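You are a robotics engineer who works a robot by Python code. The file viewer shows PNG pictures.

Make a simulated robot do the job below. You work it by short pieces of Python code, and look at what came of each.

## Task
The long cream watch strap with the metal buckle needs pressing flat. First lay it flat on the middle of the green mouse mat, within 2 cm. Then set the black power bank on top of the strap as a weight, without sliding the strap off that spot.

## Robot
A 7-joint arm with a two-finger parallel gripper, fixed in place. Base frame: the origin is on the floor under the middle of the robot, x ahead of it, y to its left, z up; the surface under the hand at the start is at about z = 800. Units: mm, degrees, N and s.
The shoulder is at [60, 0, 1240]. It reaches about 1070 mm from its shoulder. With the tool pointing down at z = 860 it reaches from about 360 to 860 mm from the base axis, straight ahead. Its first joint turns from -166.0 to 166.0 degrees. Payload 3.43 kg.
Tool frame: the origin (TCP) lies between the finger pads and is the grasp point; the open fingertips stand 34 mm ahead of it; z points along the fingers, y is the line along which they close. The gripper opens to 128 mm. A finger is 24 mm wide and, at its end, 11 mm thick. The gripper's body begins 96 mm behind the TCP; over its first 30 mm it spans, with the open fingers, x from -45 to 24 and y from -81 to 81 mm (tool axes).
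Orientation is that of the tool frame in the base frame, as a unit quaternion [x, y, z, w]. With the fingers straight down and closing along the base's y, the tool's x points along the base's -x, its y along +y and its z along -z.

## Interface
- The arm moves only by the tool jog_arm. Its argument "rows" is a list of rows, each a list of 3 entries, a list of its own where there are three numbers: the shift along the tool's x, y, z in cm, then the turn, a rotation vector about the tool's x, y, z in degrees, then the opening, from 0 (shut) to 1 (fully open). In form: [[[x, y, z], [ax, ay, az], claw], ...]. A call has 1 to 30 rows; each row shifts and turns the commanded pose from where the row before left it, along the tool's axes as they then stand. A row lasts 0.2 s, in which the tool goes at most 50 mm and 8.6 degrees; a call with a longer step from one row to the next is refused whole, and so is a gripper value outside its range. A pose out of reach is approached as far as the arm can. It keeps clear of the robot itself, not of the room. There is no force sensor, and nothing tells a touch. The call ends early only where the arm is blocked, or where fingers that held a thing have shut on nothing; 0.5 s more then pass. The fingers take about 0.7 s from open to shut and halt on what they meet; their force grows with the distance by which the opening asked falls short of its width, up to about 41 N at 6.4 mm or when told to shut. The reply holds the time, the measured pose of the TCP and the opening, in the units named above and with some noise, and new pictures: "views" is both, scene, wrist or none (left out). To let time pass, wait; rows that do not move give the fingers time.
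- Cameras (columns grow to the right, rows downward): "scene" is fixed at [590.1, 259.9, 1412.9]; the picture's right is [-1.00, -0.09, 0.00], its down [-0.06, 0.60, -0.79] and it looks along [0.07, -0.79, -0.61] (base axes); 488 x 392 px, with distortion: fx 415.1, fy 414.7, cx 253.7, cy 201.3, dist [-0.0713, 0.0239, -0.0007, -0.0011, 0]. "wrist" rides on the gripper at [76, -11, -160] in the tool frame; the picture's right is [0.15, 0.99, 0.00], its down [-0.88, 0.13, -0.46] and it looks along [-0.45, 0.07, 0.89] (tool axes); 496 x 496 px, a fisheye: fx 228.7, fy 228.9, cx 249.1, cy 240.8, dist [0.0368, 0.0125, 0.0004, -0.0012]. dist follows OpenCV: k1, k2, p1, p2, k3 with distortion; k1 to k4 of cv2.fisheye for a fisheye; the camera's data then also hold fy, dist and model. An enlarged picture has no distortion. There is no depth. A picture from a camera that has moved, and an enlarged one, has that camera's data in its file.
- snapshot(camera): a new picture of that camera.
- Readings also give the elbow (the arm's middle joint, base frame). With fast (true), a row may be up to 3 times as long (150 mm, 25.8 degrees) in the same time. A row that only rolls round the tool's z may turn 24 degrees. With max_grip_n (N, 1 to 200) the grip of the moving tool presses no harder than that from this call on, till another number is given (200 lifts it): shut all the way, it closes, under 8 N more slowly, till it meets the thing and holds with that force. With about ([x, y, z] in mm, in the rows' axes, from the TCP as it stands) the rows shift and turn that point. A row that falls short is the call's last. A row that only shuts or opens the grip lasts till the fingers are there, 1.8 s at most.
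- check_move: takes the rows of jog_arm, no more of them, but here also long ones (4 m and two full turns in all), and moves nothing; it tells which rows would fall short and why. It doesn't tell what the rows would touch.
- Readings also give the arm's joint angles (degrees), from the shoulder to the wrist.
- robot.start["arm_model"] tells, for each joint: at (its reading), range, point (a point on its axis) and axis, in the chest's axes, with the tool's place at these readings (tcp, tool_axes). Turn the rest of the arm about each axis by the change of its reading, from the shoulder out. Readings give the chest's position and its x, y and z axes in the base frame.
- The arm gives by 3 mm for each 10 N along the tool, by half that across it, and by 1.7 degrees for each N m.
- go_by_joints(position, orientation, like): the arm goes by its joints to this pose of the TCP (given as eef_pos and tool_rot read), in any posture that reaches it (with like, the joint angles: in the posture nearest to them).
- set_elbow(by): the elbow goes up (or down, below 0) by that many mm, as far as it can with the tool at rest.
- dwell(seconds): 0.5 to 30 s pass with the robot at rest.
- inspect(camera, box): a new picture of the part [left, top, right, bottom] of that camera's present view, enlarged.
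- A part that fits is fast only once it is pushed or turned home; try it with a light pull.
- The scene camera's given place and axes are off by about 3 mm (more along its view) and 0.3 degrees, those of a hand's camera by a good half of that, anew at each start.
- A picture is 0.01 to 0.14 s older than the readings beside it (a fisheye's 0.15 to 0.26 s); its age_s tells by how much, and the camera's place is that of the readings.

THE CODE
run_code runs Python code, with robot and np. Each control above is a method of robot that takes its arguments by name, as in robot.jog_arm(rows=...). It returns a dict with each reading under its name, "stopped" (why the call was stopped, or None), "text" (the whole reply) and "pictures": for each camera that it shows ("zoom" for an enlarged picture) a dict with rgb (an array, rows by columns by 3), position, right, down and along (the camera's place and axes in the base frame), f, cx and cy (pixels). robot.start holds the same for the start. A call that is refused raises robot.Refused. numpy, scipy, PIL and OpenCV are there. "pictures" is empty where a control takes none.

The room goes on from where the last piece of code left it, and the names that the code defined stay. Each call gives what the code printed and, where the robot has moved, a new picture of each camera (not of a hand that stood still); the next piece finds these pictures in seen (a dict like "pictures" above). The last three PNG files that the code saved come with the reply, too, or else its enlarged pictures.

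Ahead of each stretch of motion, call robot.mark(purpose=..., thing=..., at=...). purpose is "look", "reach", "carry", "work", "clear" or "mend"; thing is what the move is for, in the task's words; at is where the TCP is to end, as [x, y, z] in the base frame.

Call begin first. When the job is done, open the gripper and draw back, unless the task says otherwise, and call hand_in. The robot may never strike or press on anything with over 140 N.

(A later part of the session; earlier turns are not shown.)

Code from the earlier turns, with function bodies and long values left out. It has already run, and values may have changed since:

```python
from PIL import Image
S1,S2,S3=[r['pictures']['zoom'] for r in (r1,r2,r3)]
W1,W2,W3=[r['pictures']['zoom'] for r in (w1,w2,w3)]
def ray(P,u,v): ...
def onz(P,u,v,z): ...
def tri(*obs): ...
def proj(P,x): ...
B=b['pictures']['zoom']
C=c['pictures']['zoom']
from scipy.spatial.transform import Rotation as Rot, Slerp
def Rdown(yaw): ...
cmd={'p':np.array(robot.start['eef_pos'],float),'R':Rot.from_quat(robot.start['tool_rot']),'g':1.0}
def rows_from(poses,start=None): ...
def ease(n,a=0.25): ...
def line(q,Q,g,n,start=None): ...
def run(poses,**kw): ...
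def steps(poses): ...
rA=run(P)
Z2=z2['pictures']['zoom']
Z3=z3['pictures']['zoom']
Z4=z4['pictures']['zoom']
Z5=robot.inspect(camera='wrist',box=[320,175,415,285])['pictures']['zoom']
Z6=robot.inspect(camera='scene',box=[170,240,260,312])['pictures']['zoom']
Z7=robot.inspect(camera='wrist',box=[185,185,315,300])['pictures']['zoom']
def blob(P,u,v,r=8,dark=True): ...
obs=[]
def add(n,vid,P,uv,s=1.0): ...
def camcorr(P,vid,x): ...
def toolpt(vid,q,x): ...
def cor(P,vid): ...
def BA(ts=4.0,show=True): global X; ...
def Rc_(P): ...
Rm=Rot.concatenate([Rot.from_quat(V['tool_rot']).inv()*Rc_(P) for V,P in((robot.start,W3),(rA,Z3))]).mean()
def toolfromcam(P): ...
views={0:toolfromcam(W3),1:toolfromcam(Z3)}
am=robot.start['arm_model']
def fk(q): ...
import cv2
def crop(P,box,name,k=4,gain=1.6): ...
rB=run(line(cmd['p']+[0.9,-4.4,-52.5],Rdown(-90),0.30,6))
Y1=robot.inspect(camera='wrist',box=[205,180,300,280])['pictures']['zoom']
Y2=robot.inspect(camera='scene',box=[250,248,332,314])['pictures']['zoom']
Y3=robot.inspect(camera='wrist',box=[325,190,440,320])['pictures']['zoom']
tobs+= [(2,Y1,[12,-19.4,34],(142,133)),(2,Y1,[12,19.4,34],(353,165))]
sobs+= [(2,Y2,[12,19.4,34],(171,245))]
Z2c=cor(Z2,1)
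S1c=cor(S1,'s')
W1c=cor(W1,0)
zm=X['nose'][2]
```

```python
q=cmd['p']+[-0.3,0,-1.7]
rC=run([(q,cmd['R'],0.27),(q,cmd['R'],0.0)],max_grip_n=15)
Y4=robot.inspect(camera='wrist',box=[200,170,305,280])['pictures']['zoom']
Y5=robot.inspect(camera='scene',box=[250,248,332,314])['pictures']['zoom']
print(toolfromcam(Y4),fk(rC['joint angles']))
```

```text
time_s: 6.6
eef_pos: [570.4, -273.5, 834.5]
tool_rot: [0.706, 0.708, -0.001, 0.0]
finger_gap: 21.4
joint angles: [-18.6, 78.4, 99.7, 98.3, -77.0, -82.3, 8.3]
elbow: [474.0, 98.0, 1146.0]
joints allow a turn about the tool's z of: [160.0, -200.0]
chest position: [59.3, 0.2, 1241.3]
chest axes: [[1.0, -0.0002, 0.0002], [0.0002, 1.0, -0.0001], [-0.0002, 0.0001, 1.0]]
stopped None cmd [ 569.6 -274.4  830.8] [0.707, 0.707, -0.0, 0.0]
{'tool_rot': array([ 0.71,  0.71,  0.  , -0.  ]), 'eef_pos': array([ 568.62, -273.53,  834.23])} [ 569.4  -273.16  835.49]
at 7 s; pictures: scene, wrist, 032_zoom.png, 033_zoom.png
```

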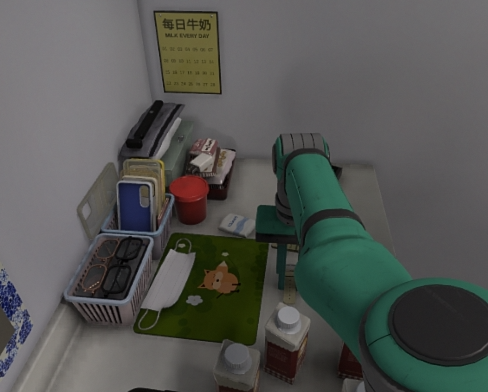

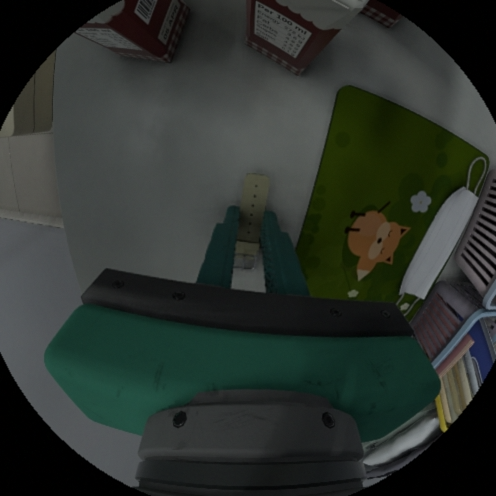

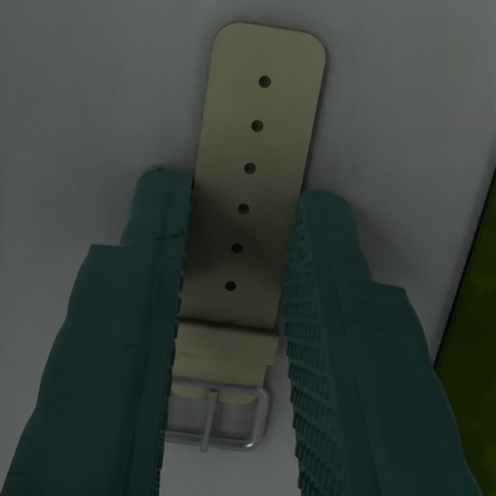

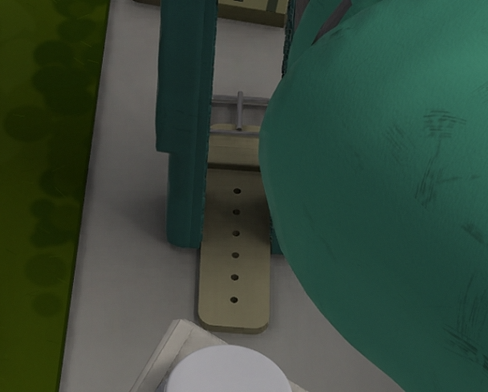

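```python
Y3c=cor(Y3,2);Z5c=cor(Z5,1);Z6c=cor(Z6,'s')
print('mask corner',tri((Y3c,277,373),(Z5c,278,437),(Z6c,140,67)))
for z in(801,805):
    print([onz(Y3c,*p,z) for p in[(290,320),(330,250),(380,180),(440,108),(495,54)]])
    print([onz(Z6c,*p,z) for p in[(133,120),(110,180),(80,250),(50,315),(10,356)]])
Z3c=cor(Z3,1)
print('strap ends',onz(Z3c,267,40,801.3),onz(Z3c,201,466,802))
def spline(pts,Q,g,n,rot=(0,1),gr=(0,1),start=None,a=0.25):
    # Bezier through control points, arc-length timed
    s=start or cmd
    from math import comb
    c=np.array([s['p']]+[np.array(p,float) for p in pts]);m=len(c)-1
    u=np.linspace(0,1,600);Bz=sum(comb(m,i)*(u**i*(1-u)**(m-i))[:,None]*c[i] for i in range(m+1))
    L=np.r_[0,np.cumsum(np.linalg.norm(np.diff(Bz,axis=0),axis=1))];L/=L[-1]
    sl=Slerp([0,1],Rot.concatenate([s['R'],Q]));out=[]
    for t in ease(n,a):
        p=np.array([np.interp(t,L,Bz[:,k]) for k in range(3)])
        out.append((p,sl(float(np.clip((t-rot[0])/(rot[1]-rot[0]),0,1))),s['g']+(g-s['g'])*float(np.clip((t-gr[0])/(gr[1]-gr[0]),0,1))))
    return out
p=cmd['p'];T=np.array([722.5,-268.8,848])
P=spline([p+[0,0,45],p+[10,0,65],T+[-15,0,50],T+[0,0,25],T],cmd['R'],0,12)
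print(steps(P),robot.check_move(rows=rows_from(P))['text']);print(np.array([x[0] for x in P]))
```

```text
mask corner (array([ 761.6 , -332.15,  812.08]), [0.3, 0.3, 0.1])
[array([ 766.53, -316.13,  801.  ]), array([ 765.17, -285.69,  801.  ]), array([ 767.21, -257.99,  801.  ]), array([ 771.73, -232.02,  801.  ]), array([ 777.79, -213.81,  801.  ])]
[array([ 761.84, -315.23,  801.  ]), array([ 764.08, -284.93,  801.  ]), array([ 767.64, -251.58,  801.  ]), array([ 771.49, -222.41,  801.  ]), array([ 780.85, -204.22,  801.  ])]
[array([ 762.23, -313.66,  805.  ]), array([ 760.9 , -283.84,  805.  ]), array([ 762.9 , -256.71,  805.  ]), array([ 767.33, -231.28,  805.  ]), array([ 773.26, -213.43,  805.  ])]
[array([ 760.7 , -311.47,  805.  ]), array([ 762.93, -281.37,  805.  ]), array([ 766.47, -248.24,  805.  ]), array([ 770.29, -219.26,  805.  ]), array([ 779.59, -201.19,  805.  ])]
strap ends [ 568.53 -228.67  801.3 ] [ 569.   -325.82  802.  ]
(np.float64(22.60799925391749), np.float64(0.0)) every row is in reach
[[ 569.63 -274.4   834.57]
 [ 570.49 -274.38  845.84]
 [ 577.26 -274.16  863.24]
 [ 594.97 -273.51  876.9 ]
 [ 616.52 -272.68  883.53]
 [ 638.96 -271.81  886.11]
 [ 661.55 -270.94  885.74]
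 [ 683.89 -270.1   882.42]
 [ 705.13 -269.33  874.87]
 [ 719.02 -268.88  862.48]
 [ 722.34 -268.8   851.77]
 [ 722.5  -268.8   848.  ]]
at 7 s; pictures: scene, wrist
```

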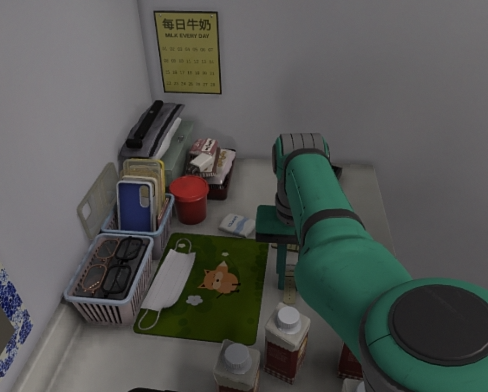

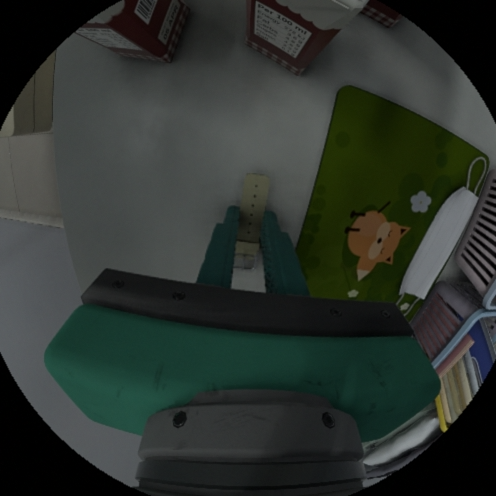

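```python
T=np.array([721.6,-266.8,846])
P=spline([p+[0,0,45],p+[10,0,60],T+[-15,0,45],T+[0,0,25],T],cmd['R'],0,12)
robot.mark(purpose='carry',thing='cream watch strap',at=[721.6,-266.8,836.5])
rD=run(P)
V1=robot.inspect(camera='wrist',box=[200,170,305,280])['pictures']['zoom']
V2=robot.inspect(camera='scene',box=[165,245,255,317])['pictures']['zoom']
V3=robot.inspect(camera='wrist',box=[120,60,410,310])['pictures']['zoom']
print(toolfromcam(V1),fk(rD['joint angles']))
```

```text
time_s: 9.4
eef_pos: [722.5, -266.3, 844.3]
tool_rot: [0.706, 0.708, -0.001, -0.002]
finger_gap: 21.3
joint angles: [-10.1, 80.1, 95.7, 67.3, -82.9, -81.1, 31.7]
elbow: [487.5, 33.6, 1161.5]
joints allow a turn about the tool's z of: [140.0, -210.0]
chest position: [59.9, 0.1, 1241.2]
chest axes: [[1.0, 0.0002, 0.0], [-0.0002, 1.0, 0.0], [0.0, 0.0, 1.0]]
stopped None cmd [ 721.6 -266.8  846. ] [0.707, 0.707, -0.0, 0.0]
{'tool_rot': array([ 0.71,  0.71, -0.  , -0.  ]), 'eef_pos': array([ 721.38, -267.07,  845.38])} [ 721.54 -265.94  846.4 ]
at 9 s; pictures: scene, wrist, 038_zoom.png, 039_zoom.png, 040_zoom.png
```

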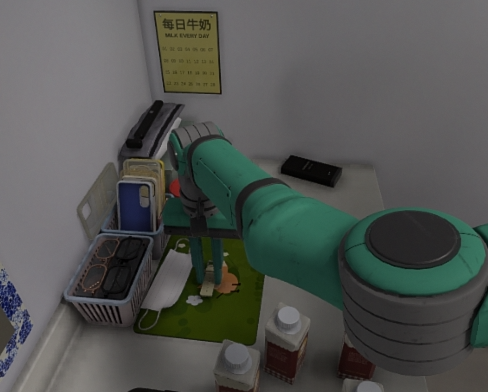

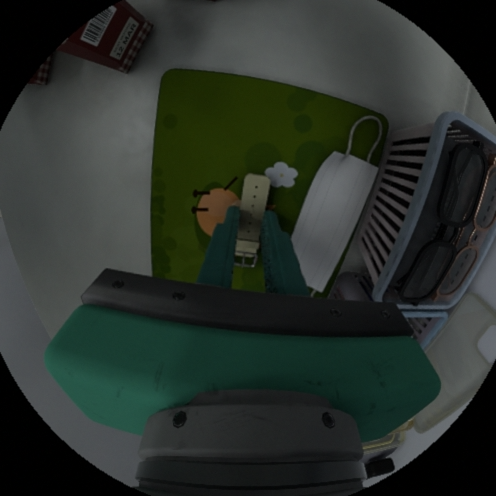

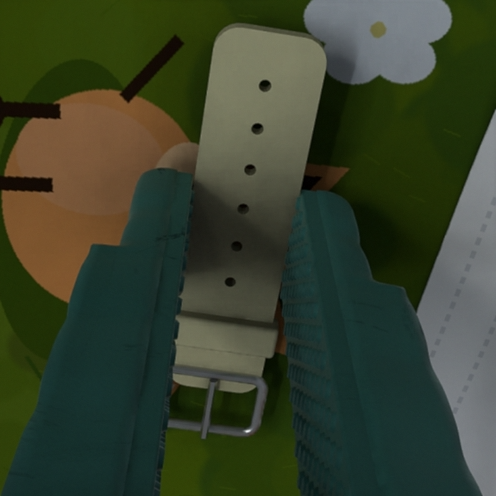

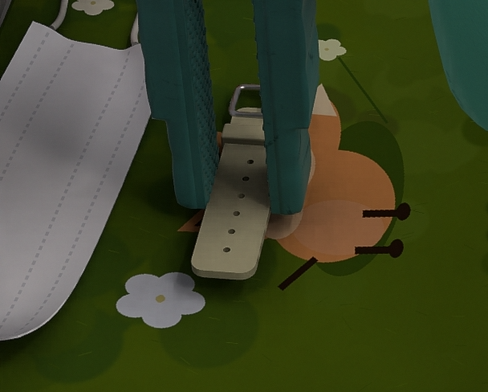

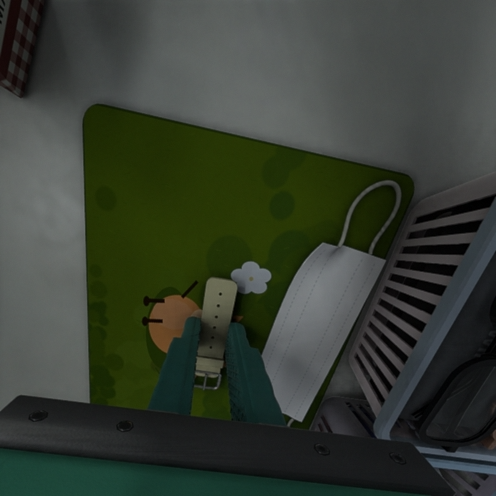

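```python
views[3]=toolfromcam(V1)
add('fl',3,V1,(378.5,30));add('ft1',3,V3,(145,321.5),1);add('ft2',3,V3,(146.5,301),1)
for i,(a_,b_) in enumerate(zip([(230,282),(237,246),(243,209),(250,170),(258,129),(265,86)],[(251,161),(246,179),(241,196),(237,214),(232,231),(227,250)])):
    add('g%d'%i,3,V1,blob(V1,*a_,r=10));add('g%d'%i,'s',V2,blob(V2,*b_,r=6))
BA();print('tip',toolpt(3,[0,0,34],X))
V1c=cor(V1,3);V2c=cor(V2,'s');V3c=cor(V3,3)
print('buckle corner',tri((V1c,253,432),(V2c,241,88)))
print([onz(V3c,*p,X['fl'][2]) for p in[(82,101),(420,175)]])
```

```text
cost 15.834893374398803 90
s [-0.23, -3.16, -3.11, 0.32, -0.09, -0.33] [2.21 2.16 2.42 0.17 0.17 0.14]
h [1.87, -1.64, -2.22, 0.15, 0.19, 0.06] [0.6  0.56 0.85 0.13 0.12 0.12]
0 [-0.37, 0.07, -0.1, -0.02, 0.07, 0.04] [0.46 0.45 0.48 0.09 0.09 0.09]
1 [-0.03, -0.2, 0.04, -0.02, -0.01, -0.02] [0.33 0.32 0.4  0.09 0.09 0.08]
2 [0.67, -0.73, 0.23, -0.02, -0.02, -0.06] [0.32 0.32 0.4  0.1  0.09 0.08]
3 [-0.27, 0.9, -0.12, 0.02, 0.01, -0.0] [0.42 0.39 0.48 0.1  0.1  0.1 ]
cap1 [461.4, -111.05, 926.97] [1.79 2.08 2.49]
cap2 [474.38, -0.82, 928.96] [1.75 1.91 2.3 ]
fl [743.13, -221.93, 800.15] [0.59 0.56 1.17]
fl2 [703.04, -344.77, 800.78] [0.71 0.99 1.48]
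ft1 [665.03, -267.3, 800.04] [0.52 0.57 1.14]
ft2 [665.55, -250.45, 800.08] [0.53 0.57 1.18]
g0 [720.88, -278.26, 809.05] [0.54 1.03 1.8 ]
g1 [721.02, -269.03, 810.34] [0.53 0.92 1.7 ]
g2 [720.67, -259.73, 812.37] [0.53 0.83 1.61]
g3 [720.92, -250.99, 812.64] [0.53 0.76 1.53]
g4 [720.98, -242.06, 813.61] [0.53 0.7  1.46]
g5 [721.04, -233.16, 814.59] [0.53 0.65 1.4 ]
h0 [568.79, -284.53, 800.97] [0.39 0.49 0.98]
h1 [568.82, -275.54, 801.01] [0.39 0.48 0.99]
h2 [568.82, -266.59, 801.04] [0.39 0.47 0.99]
h3 [568.87, -257.7, 801.04] [0.39 0.47 0.99]
h4 [568.91, -248.72, 801.05] [0.39 0.46 1.  ]
h5 [568.96, -239.8, 801.02] [0.4  0.45 1.  ]
led0 [472.8, -642.34, 822.26] [1.   2.4  2.57]
led1 [475.37, -635.92, 822.21] [0.99 2.31 2.51]
led2 [477.92, -629.46, 822.22] [0.98 2.23 2.45]
led3 [480.52, -623.05, 822.18] [0.97 2.14 2.4 ]
nose [707.65, -273.03, 799.93] [0.61 0.65 1.24]
tail [702.68, -327.05, 800.09] [0.84 1.09 1.65]
finger res [-0.56  4.19  0.79  0.75 -1.19  1.65 -0.27 -2.68  3.6   1.37 -2.03 -2.32
  2.05 -0.07 -3.54 -3.22  4.77 -2.15  2.44 -0.85]
tip [ 721.03 -266.15  811.26]
buckle corner (array([ 732.99, -322.33,  799.95]), [0.3, 0.3])
[array([ 624.19, -137.82,  800.15]), array([ 835.99, -142.49,  800.15])]
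at 9 s; pictures: none, as the robot has not moved
```

```python
rE=run(line(cmd['p']+[0,0,-8.7],cmd['R'],0,4))
print(toolfromcam(robot.snapshot(camera='wrist')['pictures']['wrist']))
U0=robot.inspect(camera='scene',box=[165,245,255,317])['pictures']['zoom']
robot.mark(purpose='clear',thing='cream watch strap',at=[721.6,-266.8,880])
rF=run([(cmd['p'].copy(),cmd['R'],0.30)])
U1=robot.inspect(camera='wrist',box=[200,170,305,280])['pictures']['zoom']
U2=robot.inspect(camera='scene',box=[165,245,255,317])['pictures']['zoom']
```

```text
time_s: 10.7
eef_pos: [723.7, -266.9, 838.5]
tool_rot: [0.707, 0.707, -0.004, 0.001]
finger_gap: 21.4
joint angles: [-10.2, 79.5, 95.6, 67.0, -82.7, -80.7, 32.2]
elbow: [490.1, 37.7, 1157.0]
joints allow a turn about the tool's z of: [140.0, -210.0]
chest position: [60.9, 0.5, 1239.2]
chest axes: [[1.0, -0.0002, -0.0003], [0.0002, 1.0, 0.0], [0.0003, 0.0, 1.0]]
stopped None cmd [ 721.6 -266.8  837.3] [0.707, 0.707, -0.0, 0.0]
{'tool_rot': array([ 0.71,  0.71, -0.  ,  0.  ]), 'eef_pos': array([ 720.49, -267.04,  839.2 ])}
time_s: 11.3
eef_pos: [722.1, -266.6, 837.3]
tool_rot: [0.708, 0.706, 0.0, -0.001]
finger_gap: 38.6
joint angles: [-9.7, 79.4, 95.7, 66.3, -82.6, -80.8, 32.3]
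elbow: [485.0, 32.0, 1158.0]
joints allow a turn about the tool's z of: [140.0, -210.0]
chest position: [59.7, 0.0, 1238.9]
chest axes: [[1.0, 0.0008, 0.0], [-0.0008, 1.0, 0.0], [0.0, 0.0, 1.0]]
stopped None cmd [ 721.6 -266.8  837.3] [0.707, 0.707, -0.0, 0.0]
at 11 s; pictures: scene, wrist, 044_zoom.png, 046_zoom.png, 047_zoom.png
```

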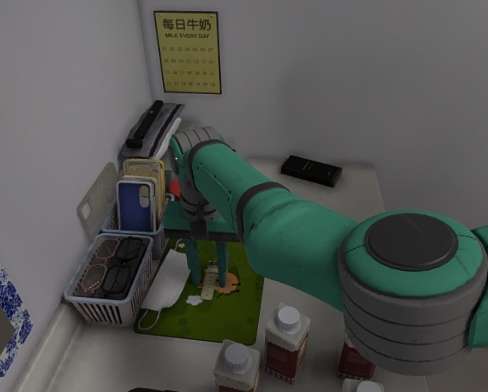

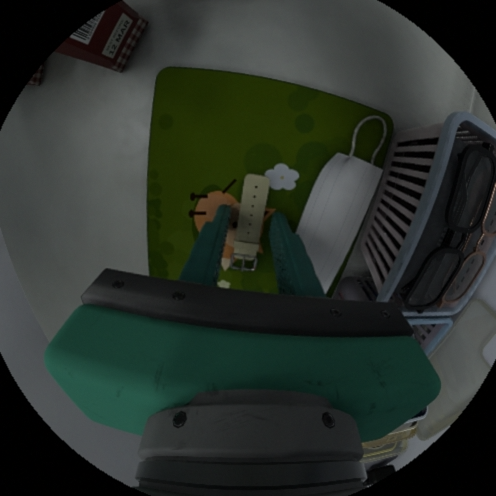

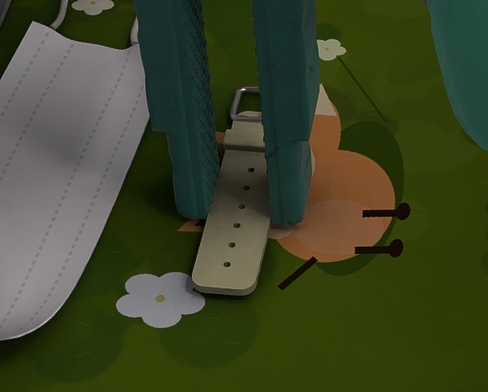

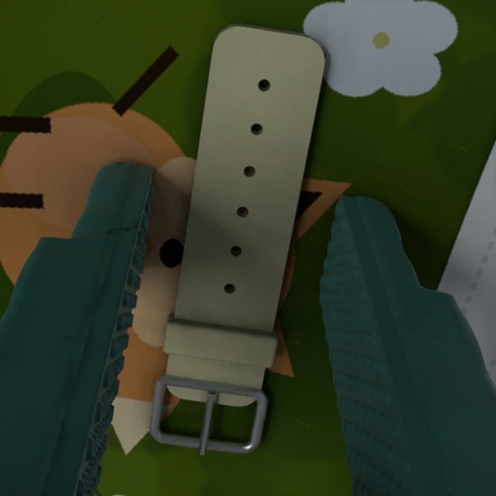

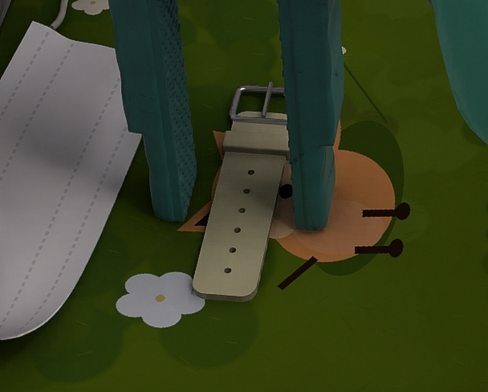

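```python
views[4]=toolfromcam(U1)
obs=[o for o in obs if not o[0].startswith('g')]
add('fl',4,U1,(381,40.5));add('tail',4,U1,(126,455),1.5);add('nose',4,U1,(172,252.5),2)
for i,(a_,b_) in enumerate(zip([(230,289),(236,251),(243,212),(249,171),(257,129),(264,85)],[(251,172),(246.5,191),(242,210.5),(237,230),(232.5,250),(227.5,270.5)])):
    add('k%d'%i,4,U1,a_);add('k%d'%i,'s',U2,b_)
BA()
S3c=cor(S3,'s');W2c=cor(W2,0)
zt=X['led0'][2]
print('top scene',[onz(S3c,*p,zt) for p in[(122,112),(410,184),(72,176),(349,254)]])
print('top wrist',[onz(W2c,*p,zt) for p in[(186,356),(214,145),(340,222),(296,402)]])
for z in(797,799):
  print('bot scene',[onz(S3c,*p,z) for p in[(66,219),(359,299),(404,228)]])
  print('bot wrist',[onz(W2c,*p,z) for p in[(317,392),(363,206),(246,144)]])
  print('wall scene',[onz(S3c,*p,z) for p in [(0,138),(425,159)]])
  print('wall wrist',[onz(W2c,*p,z) for p in [(103,0),(190,297),(250,495)]])
Q1=robot.inspect(camera='scene',box=[272,140,354,200])['pictures']['zoom']
Q2=robot.inspect(camera='scene',box=[330,135,412,200])['pictures']['zoom']
crop(Q1,(20,60,460,340),'c1.png',k=2,gain=3);crop(W2,(150,110,400,430),'c2.png',k=3,gain=3);crop(Q2,(0,0,488,392),'c3.png',k=2,gain=2)
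```

```text
cost 15.176295838026647 96
s [-0.22, -3.16, -2.74, 0.34, -0.09, -0.32] [2.2  2.11 2.34 0.17 0.17 0.14]
h [1.89, -1.57, -2.23, 0.16, 0.18, 0.08] [0.6  0.55 0.85 0.13 0.12 0.11]
0 [-0.39, 0.08, -0.1, -0.02, 0.07, 0.04] [0.45 0.45 0.48 0.09 0.09 0.09]
1 [0.01, -0.22, 0.02, -0.03, -0.01, -0.02] [0.32 0.31 0.39 0.09 0.09 0.08]
2 [0.69, -0.76, 0.19, -0.02, -0.01, -0.06] [0.31 0.3  0.39 0.1  0.09 0.08]
3 [-0.27, 0.82, -0.08, 0.02, 0.01, -0.01] [0.35 0.33 0.48 0.1  0.1  0.1 ]
4 [-0.04, 0.14, 0.0, 0.0, 0.0, 0.0] [0.34 0.33 0.45 0.1  0.1  0.1 ]
cap1 [461.37, -111.1, 926.97] [1.78 2.08 2.49]
cap2 [474.35, -0.87, 928.89] [1.75 1.9  2.3 ]
fl [743.23, -222.05, 800.0] [0.49 0.51 1.12]
fl2 [703.17, -344.98, 800.53] [0.66 0.95 1.44]
ft1 [665.07, -267.37, 799.95] [0.49 0.54 1.11]
ft2 [665.59, -250.52, 799.99] [0.49 0.55 1.15]
h0 [568.81, -284.58, 800.89] [0.38 0.48 0.96]
h1 [568.85, -275.6, 800.93] [0.38 0.47 0.97]
h2 [568.85, -266.64, 800.95] [0.38 0.46 0.97]
h3 [568.9, -257.75, 800.95] [0.39 0.46 0.97]
h4 [568.95, -248.77, 800.96] [0.39 0.45 0.97]
h5 [568.99, -239.85, 800.94] [0.39 0.45 0.98]
k0 [721.27, -278.17, 803.4] [0.47 0.97 1.74]
k1 [721.28, -269.07, 803.54] [0.47 0.87 1.64]
k2 [721.45, -260.24, 803.23] [0.46 0.78 1.56]
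k3 [721.4, -251.08, 803.58] [0.46 0.71 1.48]
k4 [721.62, -242.23, 803.37] [0.46 0.66 1.42]
k5 [721.67, -233.28, 803.28] [0.46 0.61 1.36]
led0 [472.82, -642.65, 822.02] [0.98 2.32 2.52]
led1 [475.38, -636.22, 821.98] [0.97 2.23 2.46]
led2 [477.94, -629.74, 822.0] [0.96 2.15 2.4 ]
led3 [480.53, -623.32, 821.97] [0.95 2.07 2.34]
nose [707.76, -273.14, 799.73] [0.49 0.58 1.14]
tail [702.87, -327.3, 799.76] [0.51 0.8  1.27]
finger res [-0.52  4.24  0.8   0.82 -1.15  1.61 -0.26 -2.73  3.58  1.4  -2.05 -2.34
  2.02 -0.05 -3.57 -3.24  4.83 -2.17  2.55 -0.95]
top scene [array([ 575.66, -713.57,  822.02]), array([ 441.19, -660.77,  822.02]), array([ 597.95, -654.32,  822.02]), array([ 472.85, -600.99,  822.02])]
top wrist [array([ 574.02, -714.  ,  822.02]), array([ 439.81, -660.83,  822.02]), array([ 472.43, -599.48,  822.02]), array([ 598.14, -650.74,  822.02])]
bot scene [array([ 599.85, -655.4 ,  797.  ]), array([ 465.51, -601.99,  797.  ]), array([ 440.75, -661.31,  797.  ])]
bot wrist [array([ 603.05, -654.96,  797.  ]), array([ 467.17, -600.89,  797.  ]), array([ 440.96, -663.41,  797.  ])]
wall scene [array([ 635.31, -724.86,  797.  ]), array([ 425.69, -723.12,  797.  ])]
wall wrist [array([ 377.81, -721.38,  797.  ]), array([ 543.29, -723.9 ,  797.  ]), array([ 702.72, -724.78,  797.  ])]
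bot scene [array([ 599.82, -652.42,  799.  ]), array([ 465.92, -599.19,  799.  ]), array([ 441.24, -658.31,  799.  ])]
bot wrist [array([ 601.88, -653.39,  799.  ]), array([ 466.69, -599.59,  799.  ]), array([ 440.62, -661.79,  799.  ])]
wall scene [array([ 635.16, -721.66,  799.  ]), array([ 426.23, -719.93,  799.  ])]
wall wrist [array([ 377.79, -719.46,  799.  ]), array([ 542.43, -721.97,  799.  ]), array([ 701.04, -722.85,  799.  ])]
at 11 s; pictures: c1.png, c2.png, c3.png
```

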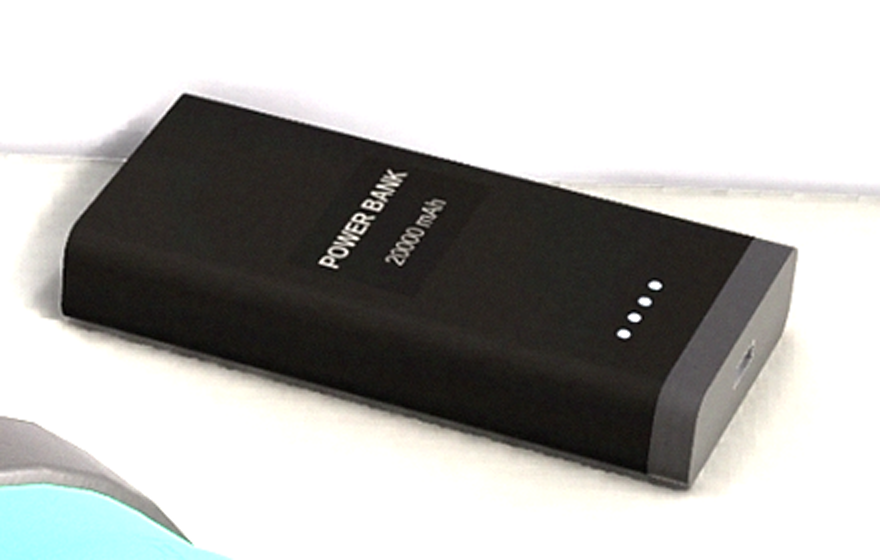

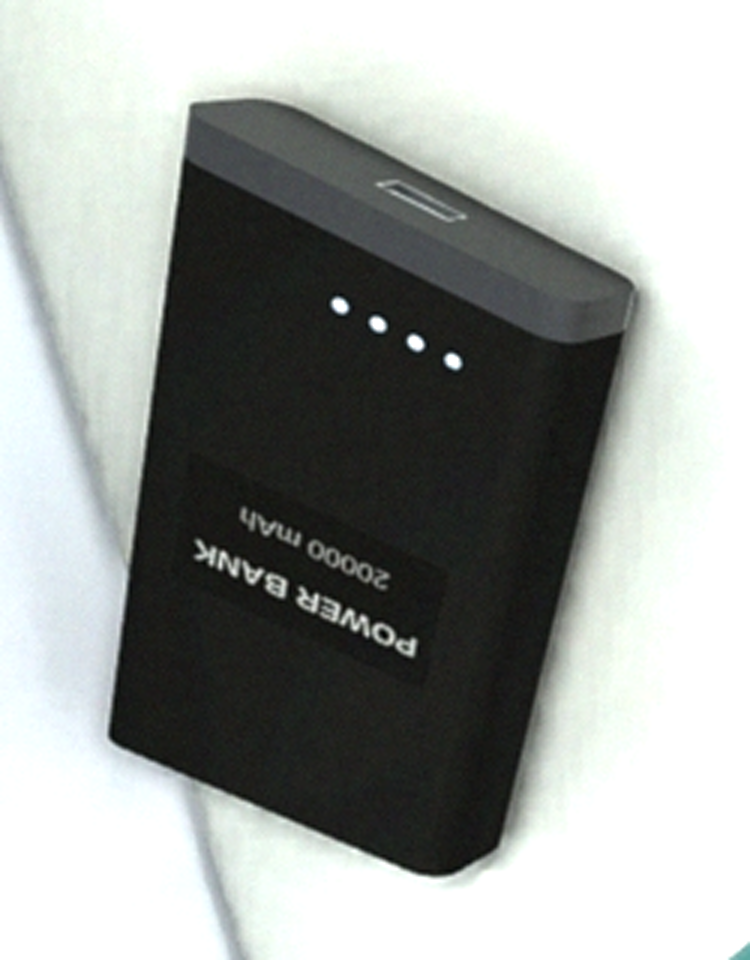

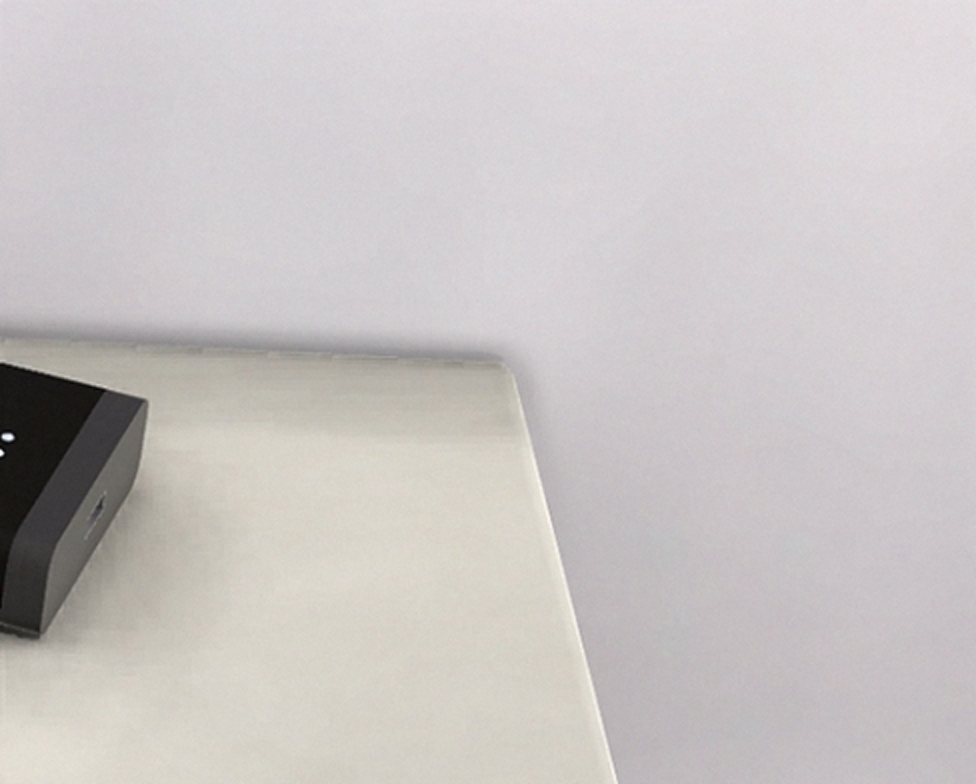

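```python
G1=robot.inspect(camera='scene',box=[150,170,260,260])['pictures']['zoom']
G2=robot.inspect(camera='scene',box=[130,110,300,300])['pictures']['zoom']
crop(G1,(0,0,488,392),'c1.png',k=2,gain=2);crop(G2,(0,0,488,392),'c2.png',k=2,gain=2)
crop(robot.start['pictures']['wrist'],(0,180,496,496),'c3.png',k=2,gain=1.8)
```

```text
at 11 s; pictures: c1.png, c2.png, c3.png
```

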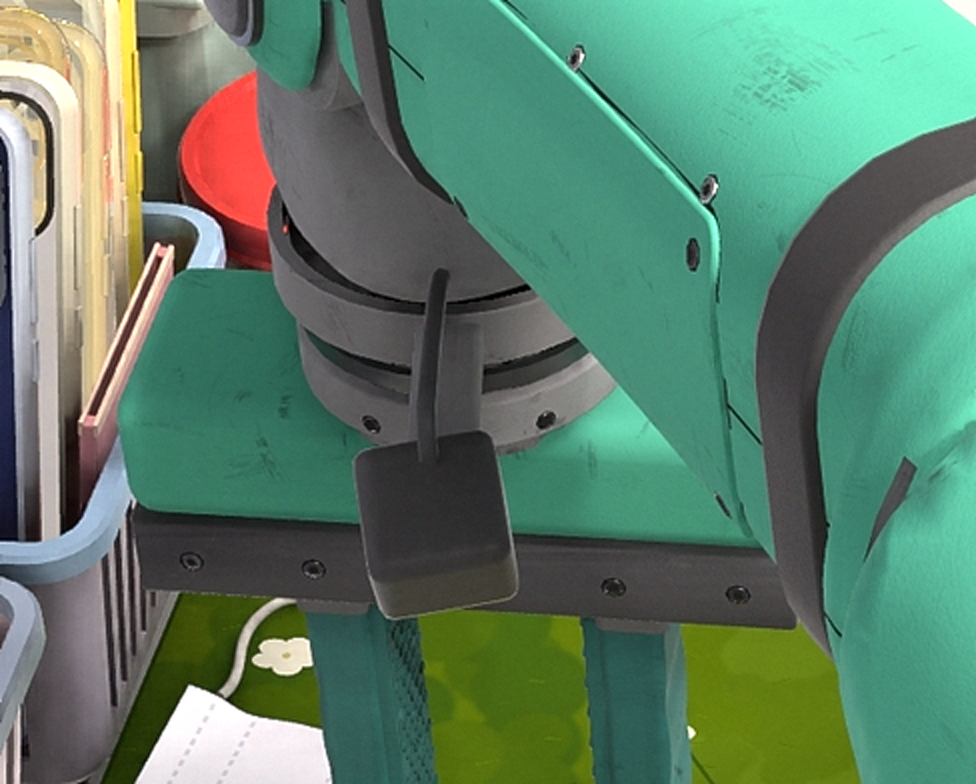

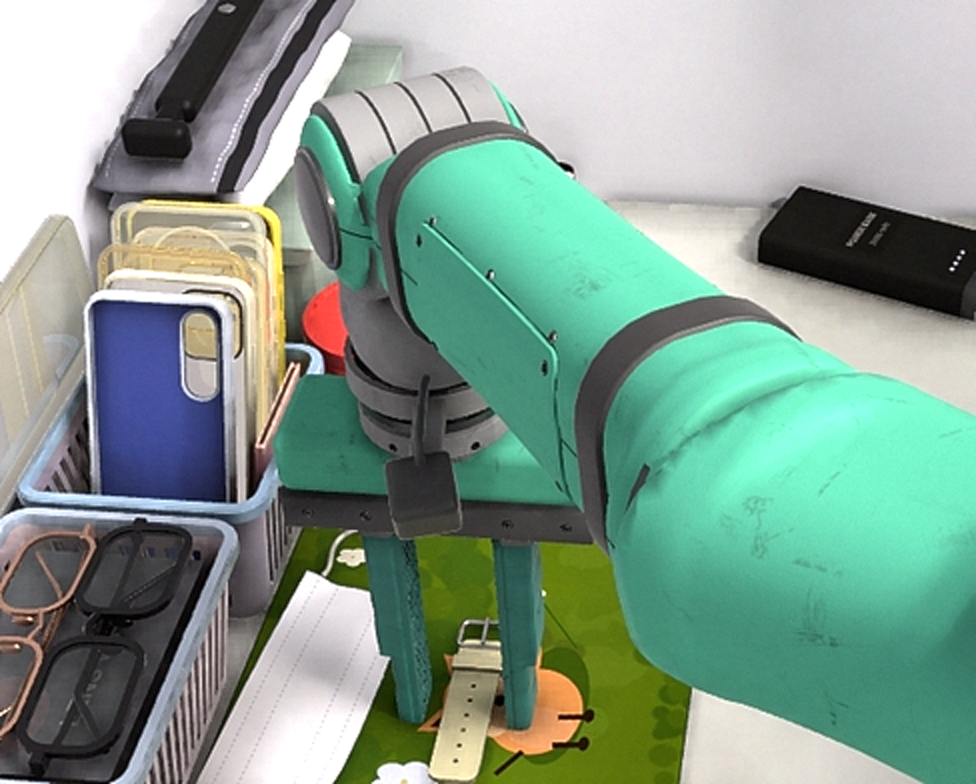

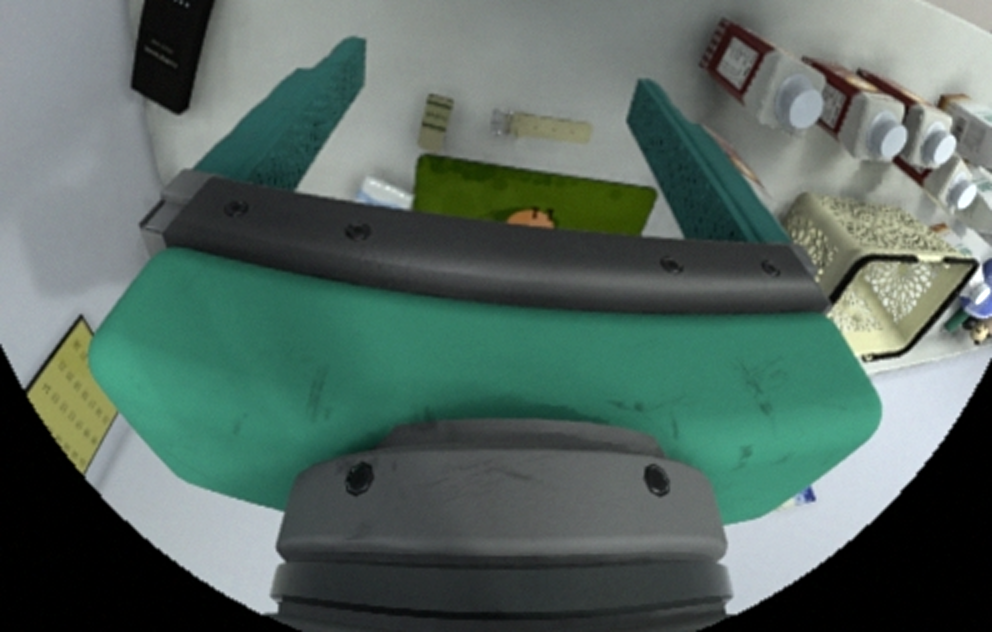

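```python
def und(P,u,v):
    K=np.array([[P['f'],0,P['cx']],[0,P['fy'],P['cy']],[0,0,1]]);pt=np.array([[[u,v]]],float)
    n=(cv2.fisheye.undistortPoints(pt,K,P['dist']) if P['model']=='fisheye' else cv2.undistortPoints(pt,K,P['dist']))[0,0]
    return P['cx']+P['f']*n[0],P['cy']+P['f']*n[1]
W0=cor(robot.start['pictures']['wrist'],0);S0=cor(robot.start['pictures']['scene'],'s')
print('calendar corner',tri((W0,*und(W0,40.5,337.5)),(S0,*und(S0,221.7,95))))
print('skirting',[onz(W0,*und(W0,*p),0) for p in[(195,10),(181,105)]],[onz(W0,*und(W0,*p),90) for p in[(186,10),(173,105)]])
G1c=cor(G1,'s');tp=views[4];Rt=Rot.from_quat(tp['tool_rot'])
def ontoolx(P,u,v,x):
    o,d=ray(P,u,v);o=Rt.inv().apply(o-tp['eef_pos']);d=Rt.inv().apply(d);return o+d*(x-o[0])/d[0]
for n,p,x in[('rail bl',(143,590),22),('rail br',(795,628),22),('green l bot',(133,500),24),('green l top',(120,410),24),('back top',(180,269),-45),('cam',(385,617),88),('cam',(518,595),88),('cam',(355,455),70),('cam',(490,432),70)]:
    print(n,ontoolx(G1c,p[0]/2,p[1]/2,x))
crop(robot.start['pictures']['wrist'],(0,0,248,430),'c3.png',k=3,gain=1.8)
```

```text
calendar corner (array([ 758.65, -724.78,  983.13]), [0.4, 0.4])
skirting [array([-239.77, -707.25,    0.  ]), array([ 270.78, -707.84,    0.  ])] [array([-192.96, -722.49,   90.  ]), array([ 280.39, -719.47,   90.  ])]
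rail bl [ 22.    63.64 -95.92]
rail br [ 22.   -64.37 -95.93]
green l bot [  24.     61.55 -121.13]
green l top [  24.     60.88 -143.47]
back top [ -45.     69.77 -123.14]
cam [  88.     -3.8  -155.66]
cam [  88.    -27.06 -162.51]
cam [  70.      3.18 -175.8 ]
cam [  70.    -20.55 -182.58]
at 11 s; pictures: c3.png
```

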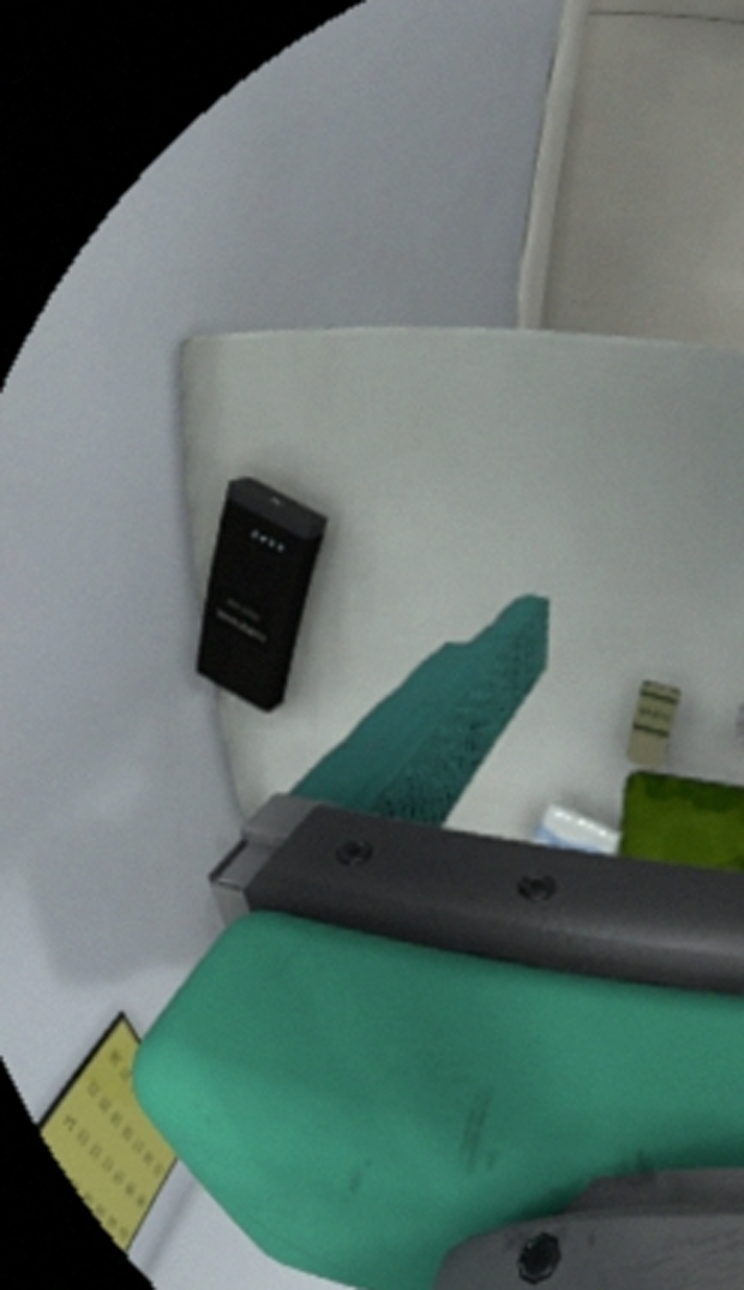

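```python
Cc=cor(C,0);Bc=cor(B,'s')
print('carton bases',[onz(Cc,*p,798) for p in[(70,121),(148,147),(212,154),(335,175),(328,305)]])
print('tall caps',[onz(Cc,*p,z) for p in[(495,250),(485,322),(447,397)] for z in(980,1010)])
Cb=np.array([521,-657.5,814.0]);th=23
Rg=Rdown(-21.6)*Rot.from_euler('y',-th,degrees=True);zg=Rg.apply([0,0,1])
Pg=Cb-28*zg;Ppre=Pg-55*zg;print(Pg,Ppre)
def hand(g):
    h=g*64;pts=[]
    for sy in(-1,1):
        for x in(-12,12): pts+=[[x,sy*(h+11),34],[x,sy*(h+17),0],[x,sy*(h+17),-96]]
        for x in(-45,24): pts+=[[x,sy*65,-96],[x,sy*65,-148]]
    pts+=[[95,-28,-150],[95,5,-150],[95,-28,-185]]
    for a_ in range(0,360,30): pts.append([75*np.cos(np.radians(a_)),75*np.sin(np.radians(a_)),-251])
    return np.array(pts,float)
def miny(p,R,g): 
    w=p+R.apply(hand(g));i=w[:,1].argmin();return round(w[i,1],1),hand(g)[i],round(w[:,2].min(),1)
print(miny(Pg,Rg,0.66))
p=cmd['p']
P=spline([p+[0,0,75],p+[-20,-20,120],Ppre-70*zg+[40,130,0],Ppre-50*zg,Ppre],Rg,0.66,19,rot=(0.08,0.9),gr=(0.1,0.7))
print(steps(P),robot.check_move(rows=rows_from(P+[(Pg,Rg,0.66)]))['text'])
for x in P: print(x[0],miny(*x))
```

```text
carton bases [array([ 434.37, -131.63,  798.  ]), array([450.77, -25.22, 798.  ]), array([447.67,  57.21, 798.  ]), array([450.75, 227.8 , 798.  ]), array([651.19, 380.96, 798.  ])]
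tall caps [array([452.72, 123.13, 980.  ]), array([ 441.37,   54.52, 1010.  ]), array([519.4 , 186.91, 980.  ]), array([ 498.35,  109.01, 1010.  ]), array([615.45, 247.58, 980.  ]), array([ 580.42,  160.86, 1010.  ])]
[ 510.83 -653.47  839.77] [ 490.85 -645.56  890.4 ]
(np.float64(-715.3), array([-45., -65., -96.]), np.float64(803.8))
(np.float64(36.345092446073316), np.float64(6.137350236242431)) every row is in reach
[ 721.58 -266.82  841.13] (np.float64(-341.8), array([ -75.,    0., -251.]), np.float64(807.1))
[ 721.13 -267.28  852.58] (np.float64(-342.3), array([ -75.,    0., -251.]), np.float64(818.6))
[ 718.38 -270.25  871.23] (np.float64(-345.2), array([ -75.,    0., -251.]), np.float64(837.2))
[ 708.87 -280.9   893.64] (np.float64(-351.7), array([ -75.,    0., -251.]), np.float64(859.1))
[ 690.54 -302.33  912.67] (np.float64(-365.8), array([ -75.,    0., -251.]), np.float64(877.3))
[ 668.85 -328.76  924.88] (np.float64(-384.2), array([ -75.,    0., -251.]), np.float64(888.6))
[ 646.85 -356.64  932.53] (np.float64(-412.5), array([-45., -65., -96.]), np.float64(895.4))
[ 625.08 -385.34  937.37] (np.float64(-443.5), array([-45., -65., -96.]), np.float64(899.6))
[ 603.76 -414.63  940.21] (np.float64(-474.7), array([-45., -65., -96.]), np.float64(901.9))
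[ 583.   -444.44  941.46] (np.float64(-506.0), array([-45., -65., -96.]), np.float64(902.8))
[ 562.95 -474.75  941.3 ] (np.float64(-537.4), array([-45., -65., -96.]), np.float64(902.6))
[ 543.79 -505.59  939.76] (np.float64(-568.8), array([-45., -65., -96.]), np.float64(901.2))
[ 525.75 -537.    936.68] (np.float64(-600.3), array([-45., -65., -96.]), np.float64(898.7))
[ 509.31 -569.    931.61] (np.float64(-631.9), array([-45., -65., -96.]), np.float64(894.4))
[ 496.17 -599.63  924.05] (np.float64(-661.8), array([-45., -65., -96.]), np.float64(887.8))
[ 488.9 -623.5  914.5] (np.float64(-685.4), array([-45., -65., -96.]), np.float64(878.5))
[ 487.43 -638.83  903.4 ] (np.float64(-700.7), array([-45., -65., -96.]), np.float64(867.4))
[ 489.57 -644.7   893.9 ] (np.float64(-706.6), array([-45., -65., -96.]), np.float64(857.9))
[ 490.85 -645.56  890.4 ] (np.float64(-707.4), array([-45., -65., -96.]), np.float64(854.4))
at 11 s; pictures: scene, wrist
```

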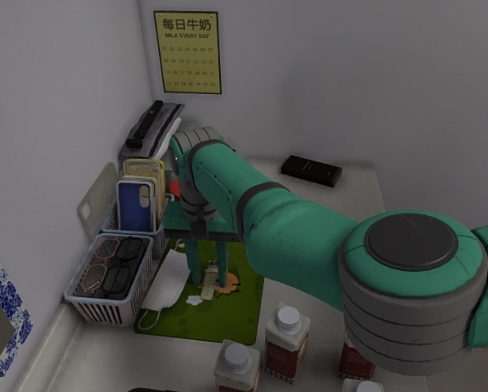

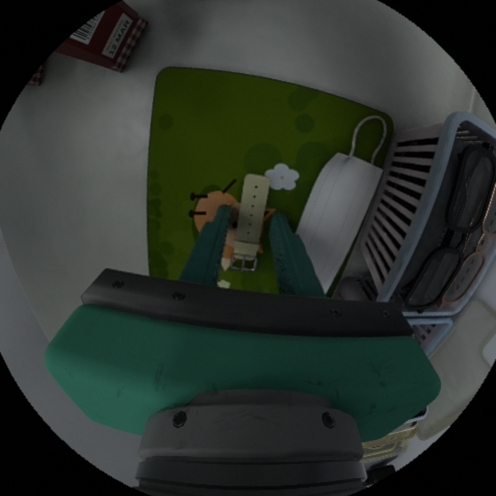

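```python
robot.mark(purpose='reach',thing='black power bank',at=[round(float(v),1) for v in Pg])
rG=run(P)
H1=robot.inspect(camera='wrist',box=[160,115,345,305])['pictures']['zoom']
H2=robot.inspect(camera='wrist',box=[60,60,280,320])['pictures']['zoom']
H3=robot.inspect(camera='scene',box=[255,80,405,200])['pictures']['zoom']
print(toolfromcam(H1),fk(rG['joint angles']))
crop(H1,(0,0,496,496),'c1.png',k=2,gain=2.2);crop(H2,(0,0,496,496),'c2.png',k=2,gain=2);crop(H3,(0,0,488,392),'c3.png',k=2,gain=1.8)
```

```text
time_s: 15.5
eef_pos: [490.0, -644.5, 890.0]
tool_rot: [0.183, 0.962, -0.039, 0.196]
finger_gap: 83.0
joint angles: [26.0, 79.0, 91.2, 73.4, -57.0, -81.4, -80.9]
elbow: [426.6, -222.7, 1158.0]
joints allow a turn about the tool's z of: [260.0, -140.0]
chest position: [59.9, -0.2, 1238.9]
chest axes: [[1.0, -0.0009, -0.0001], [0.0009, 1.0, 0.0002], [0.0001, -0.0002, 1.0]]
stopped None cmd [ 490.85 -645.56  890.4 ] [0.184, 0.963, -0.037, 0.196]
{'tool_rot': array([ 0.18,  0.96, -0.04,  0.2 ]), 'eef_pos': array([ 489.49, -645.39,  889.98])} [ 489.68 -644.91  890.9 ]
at 15 s; pictures: scene, wrist, c1.png, c2.png, c3.png
```

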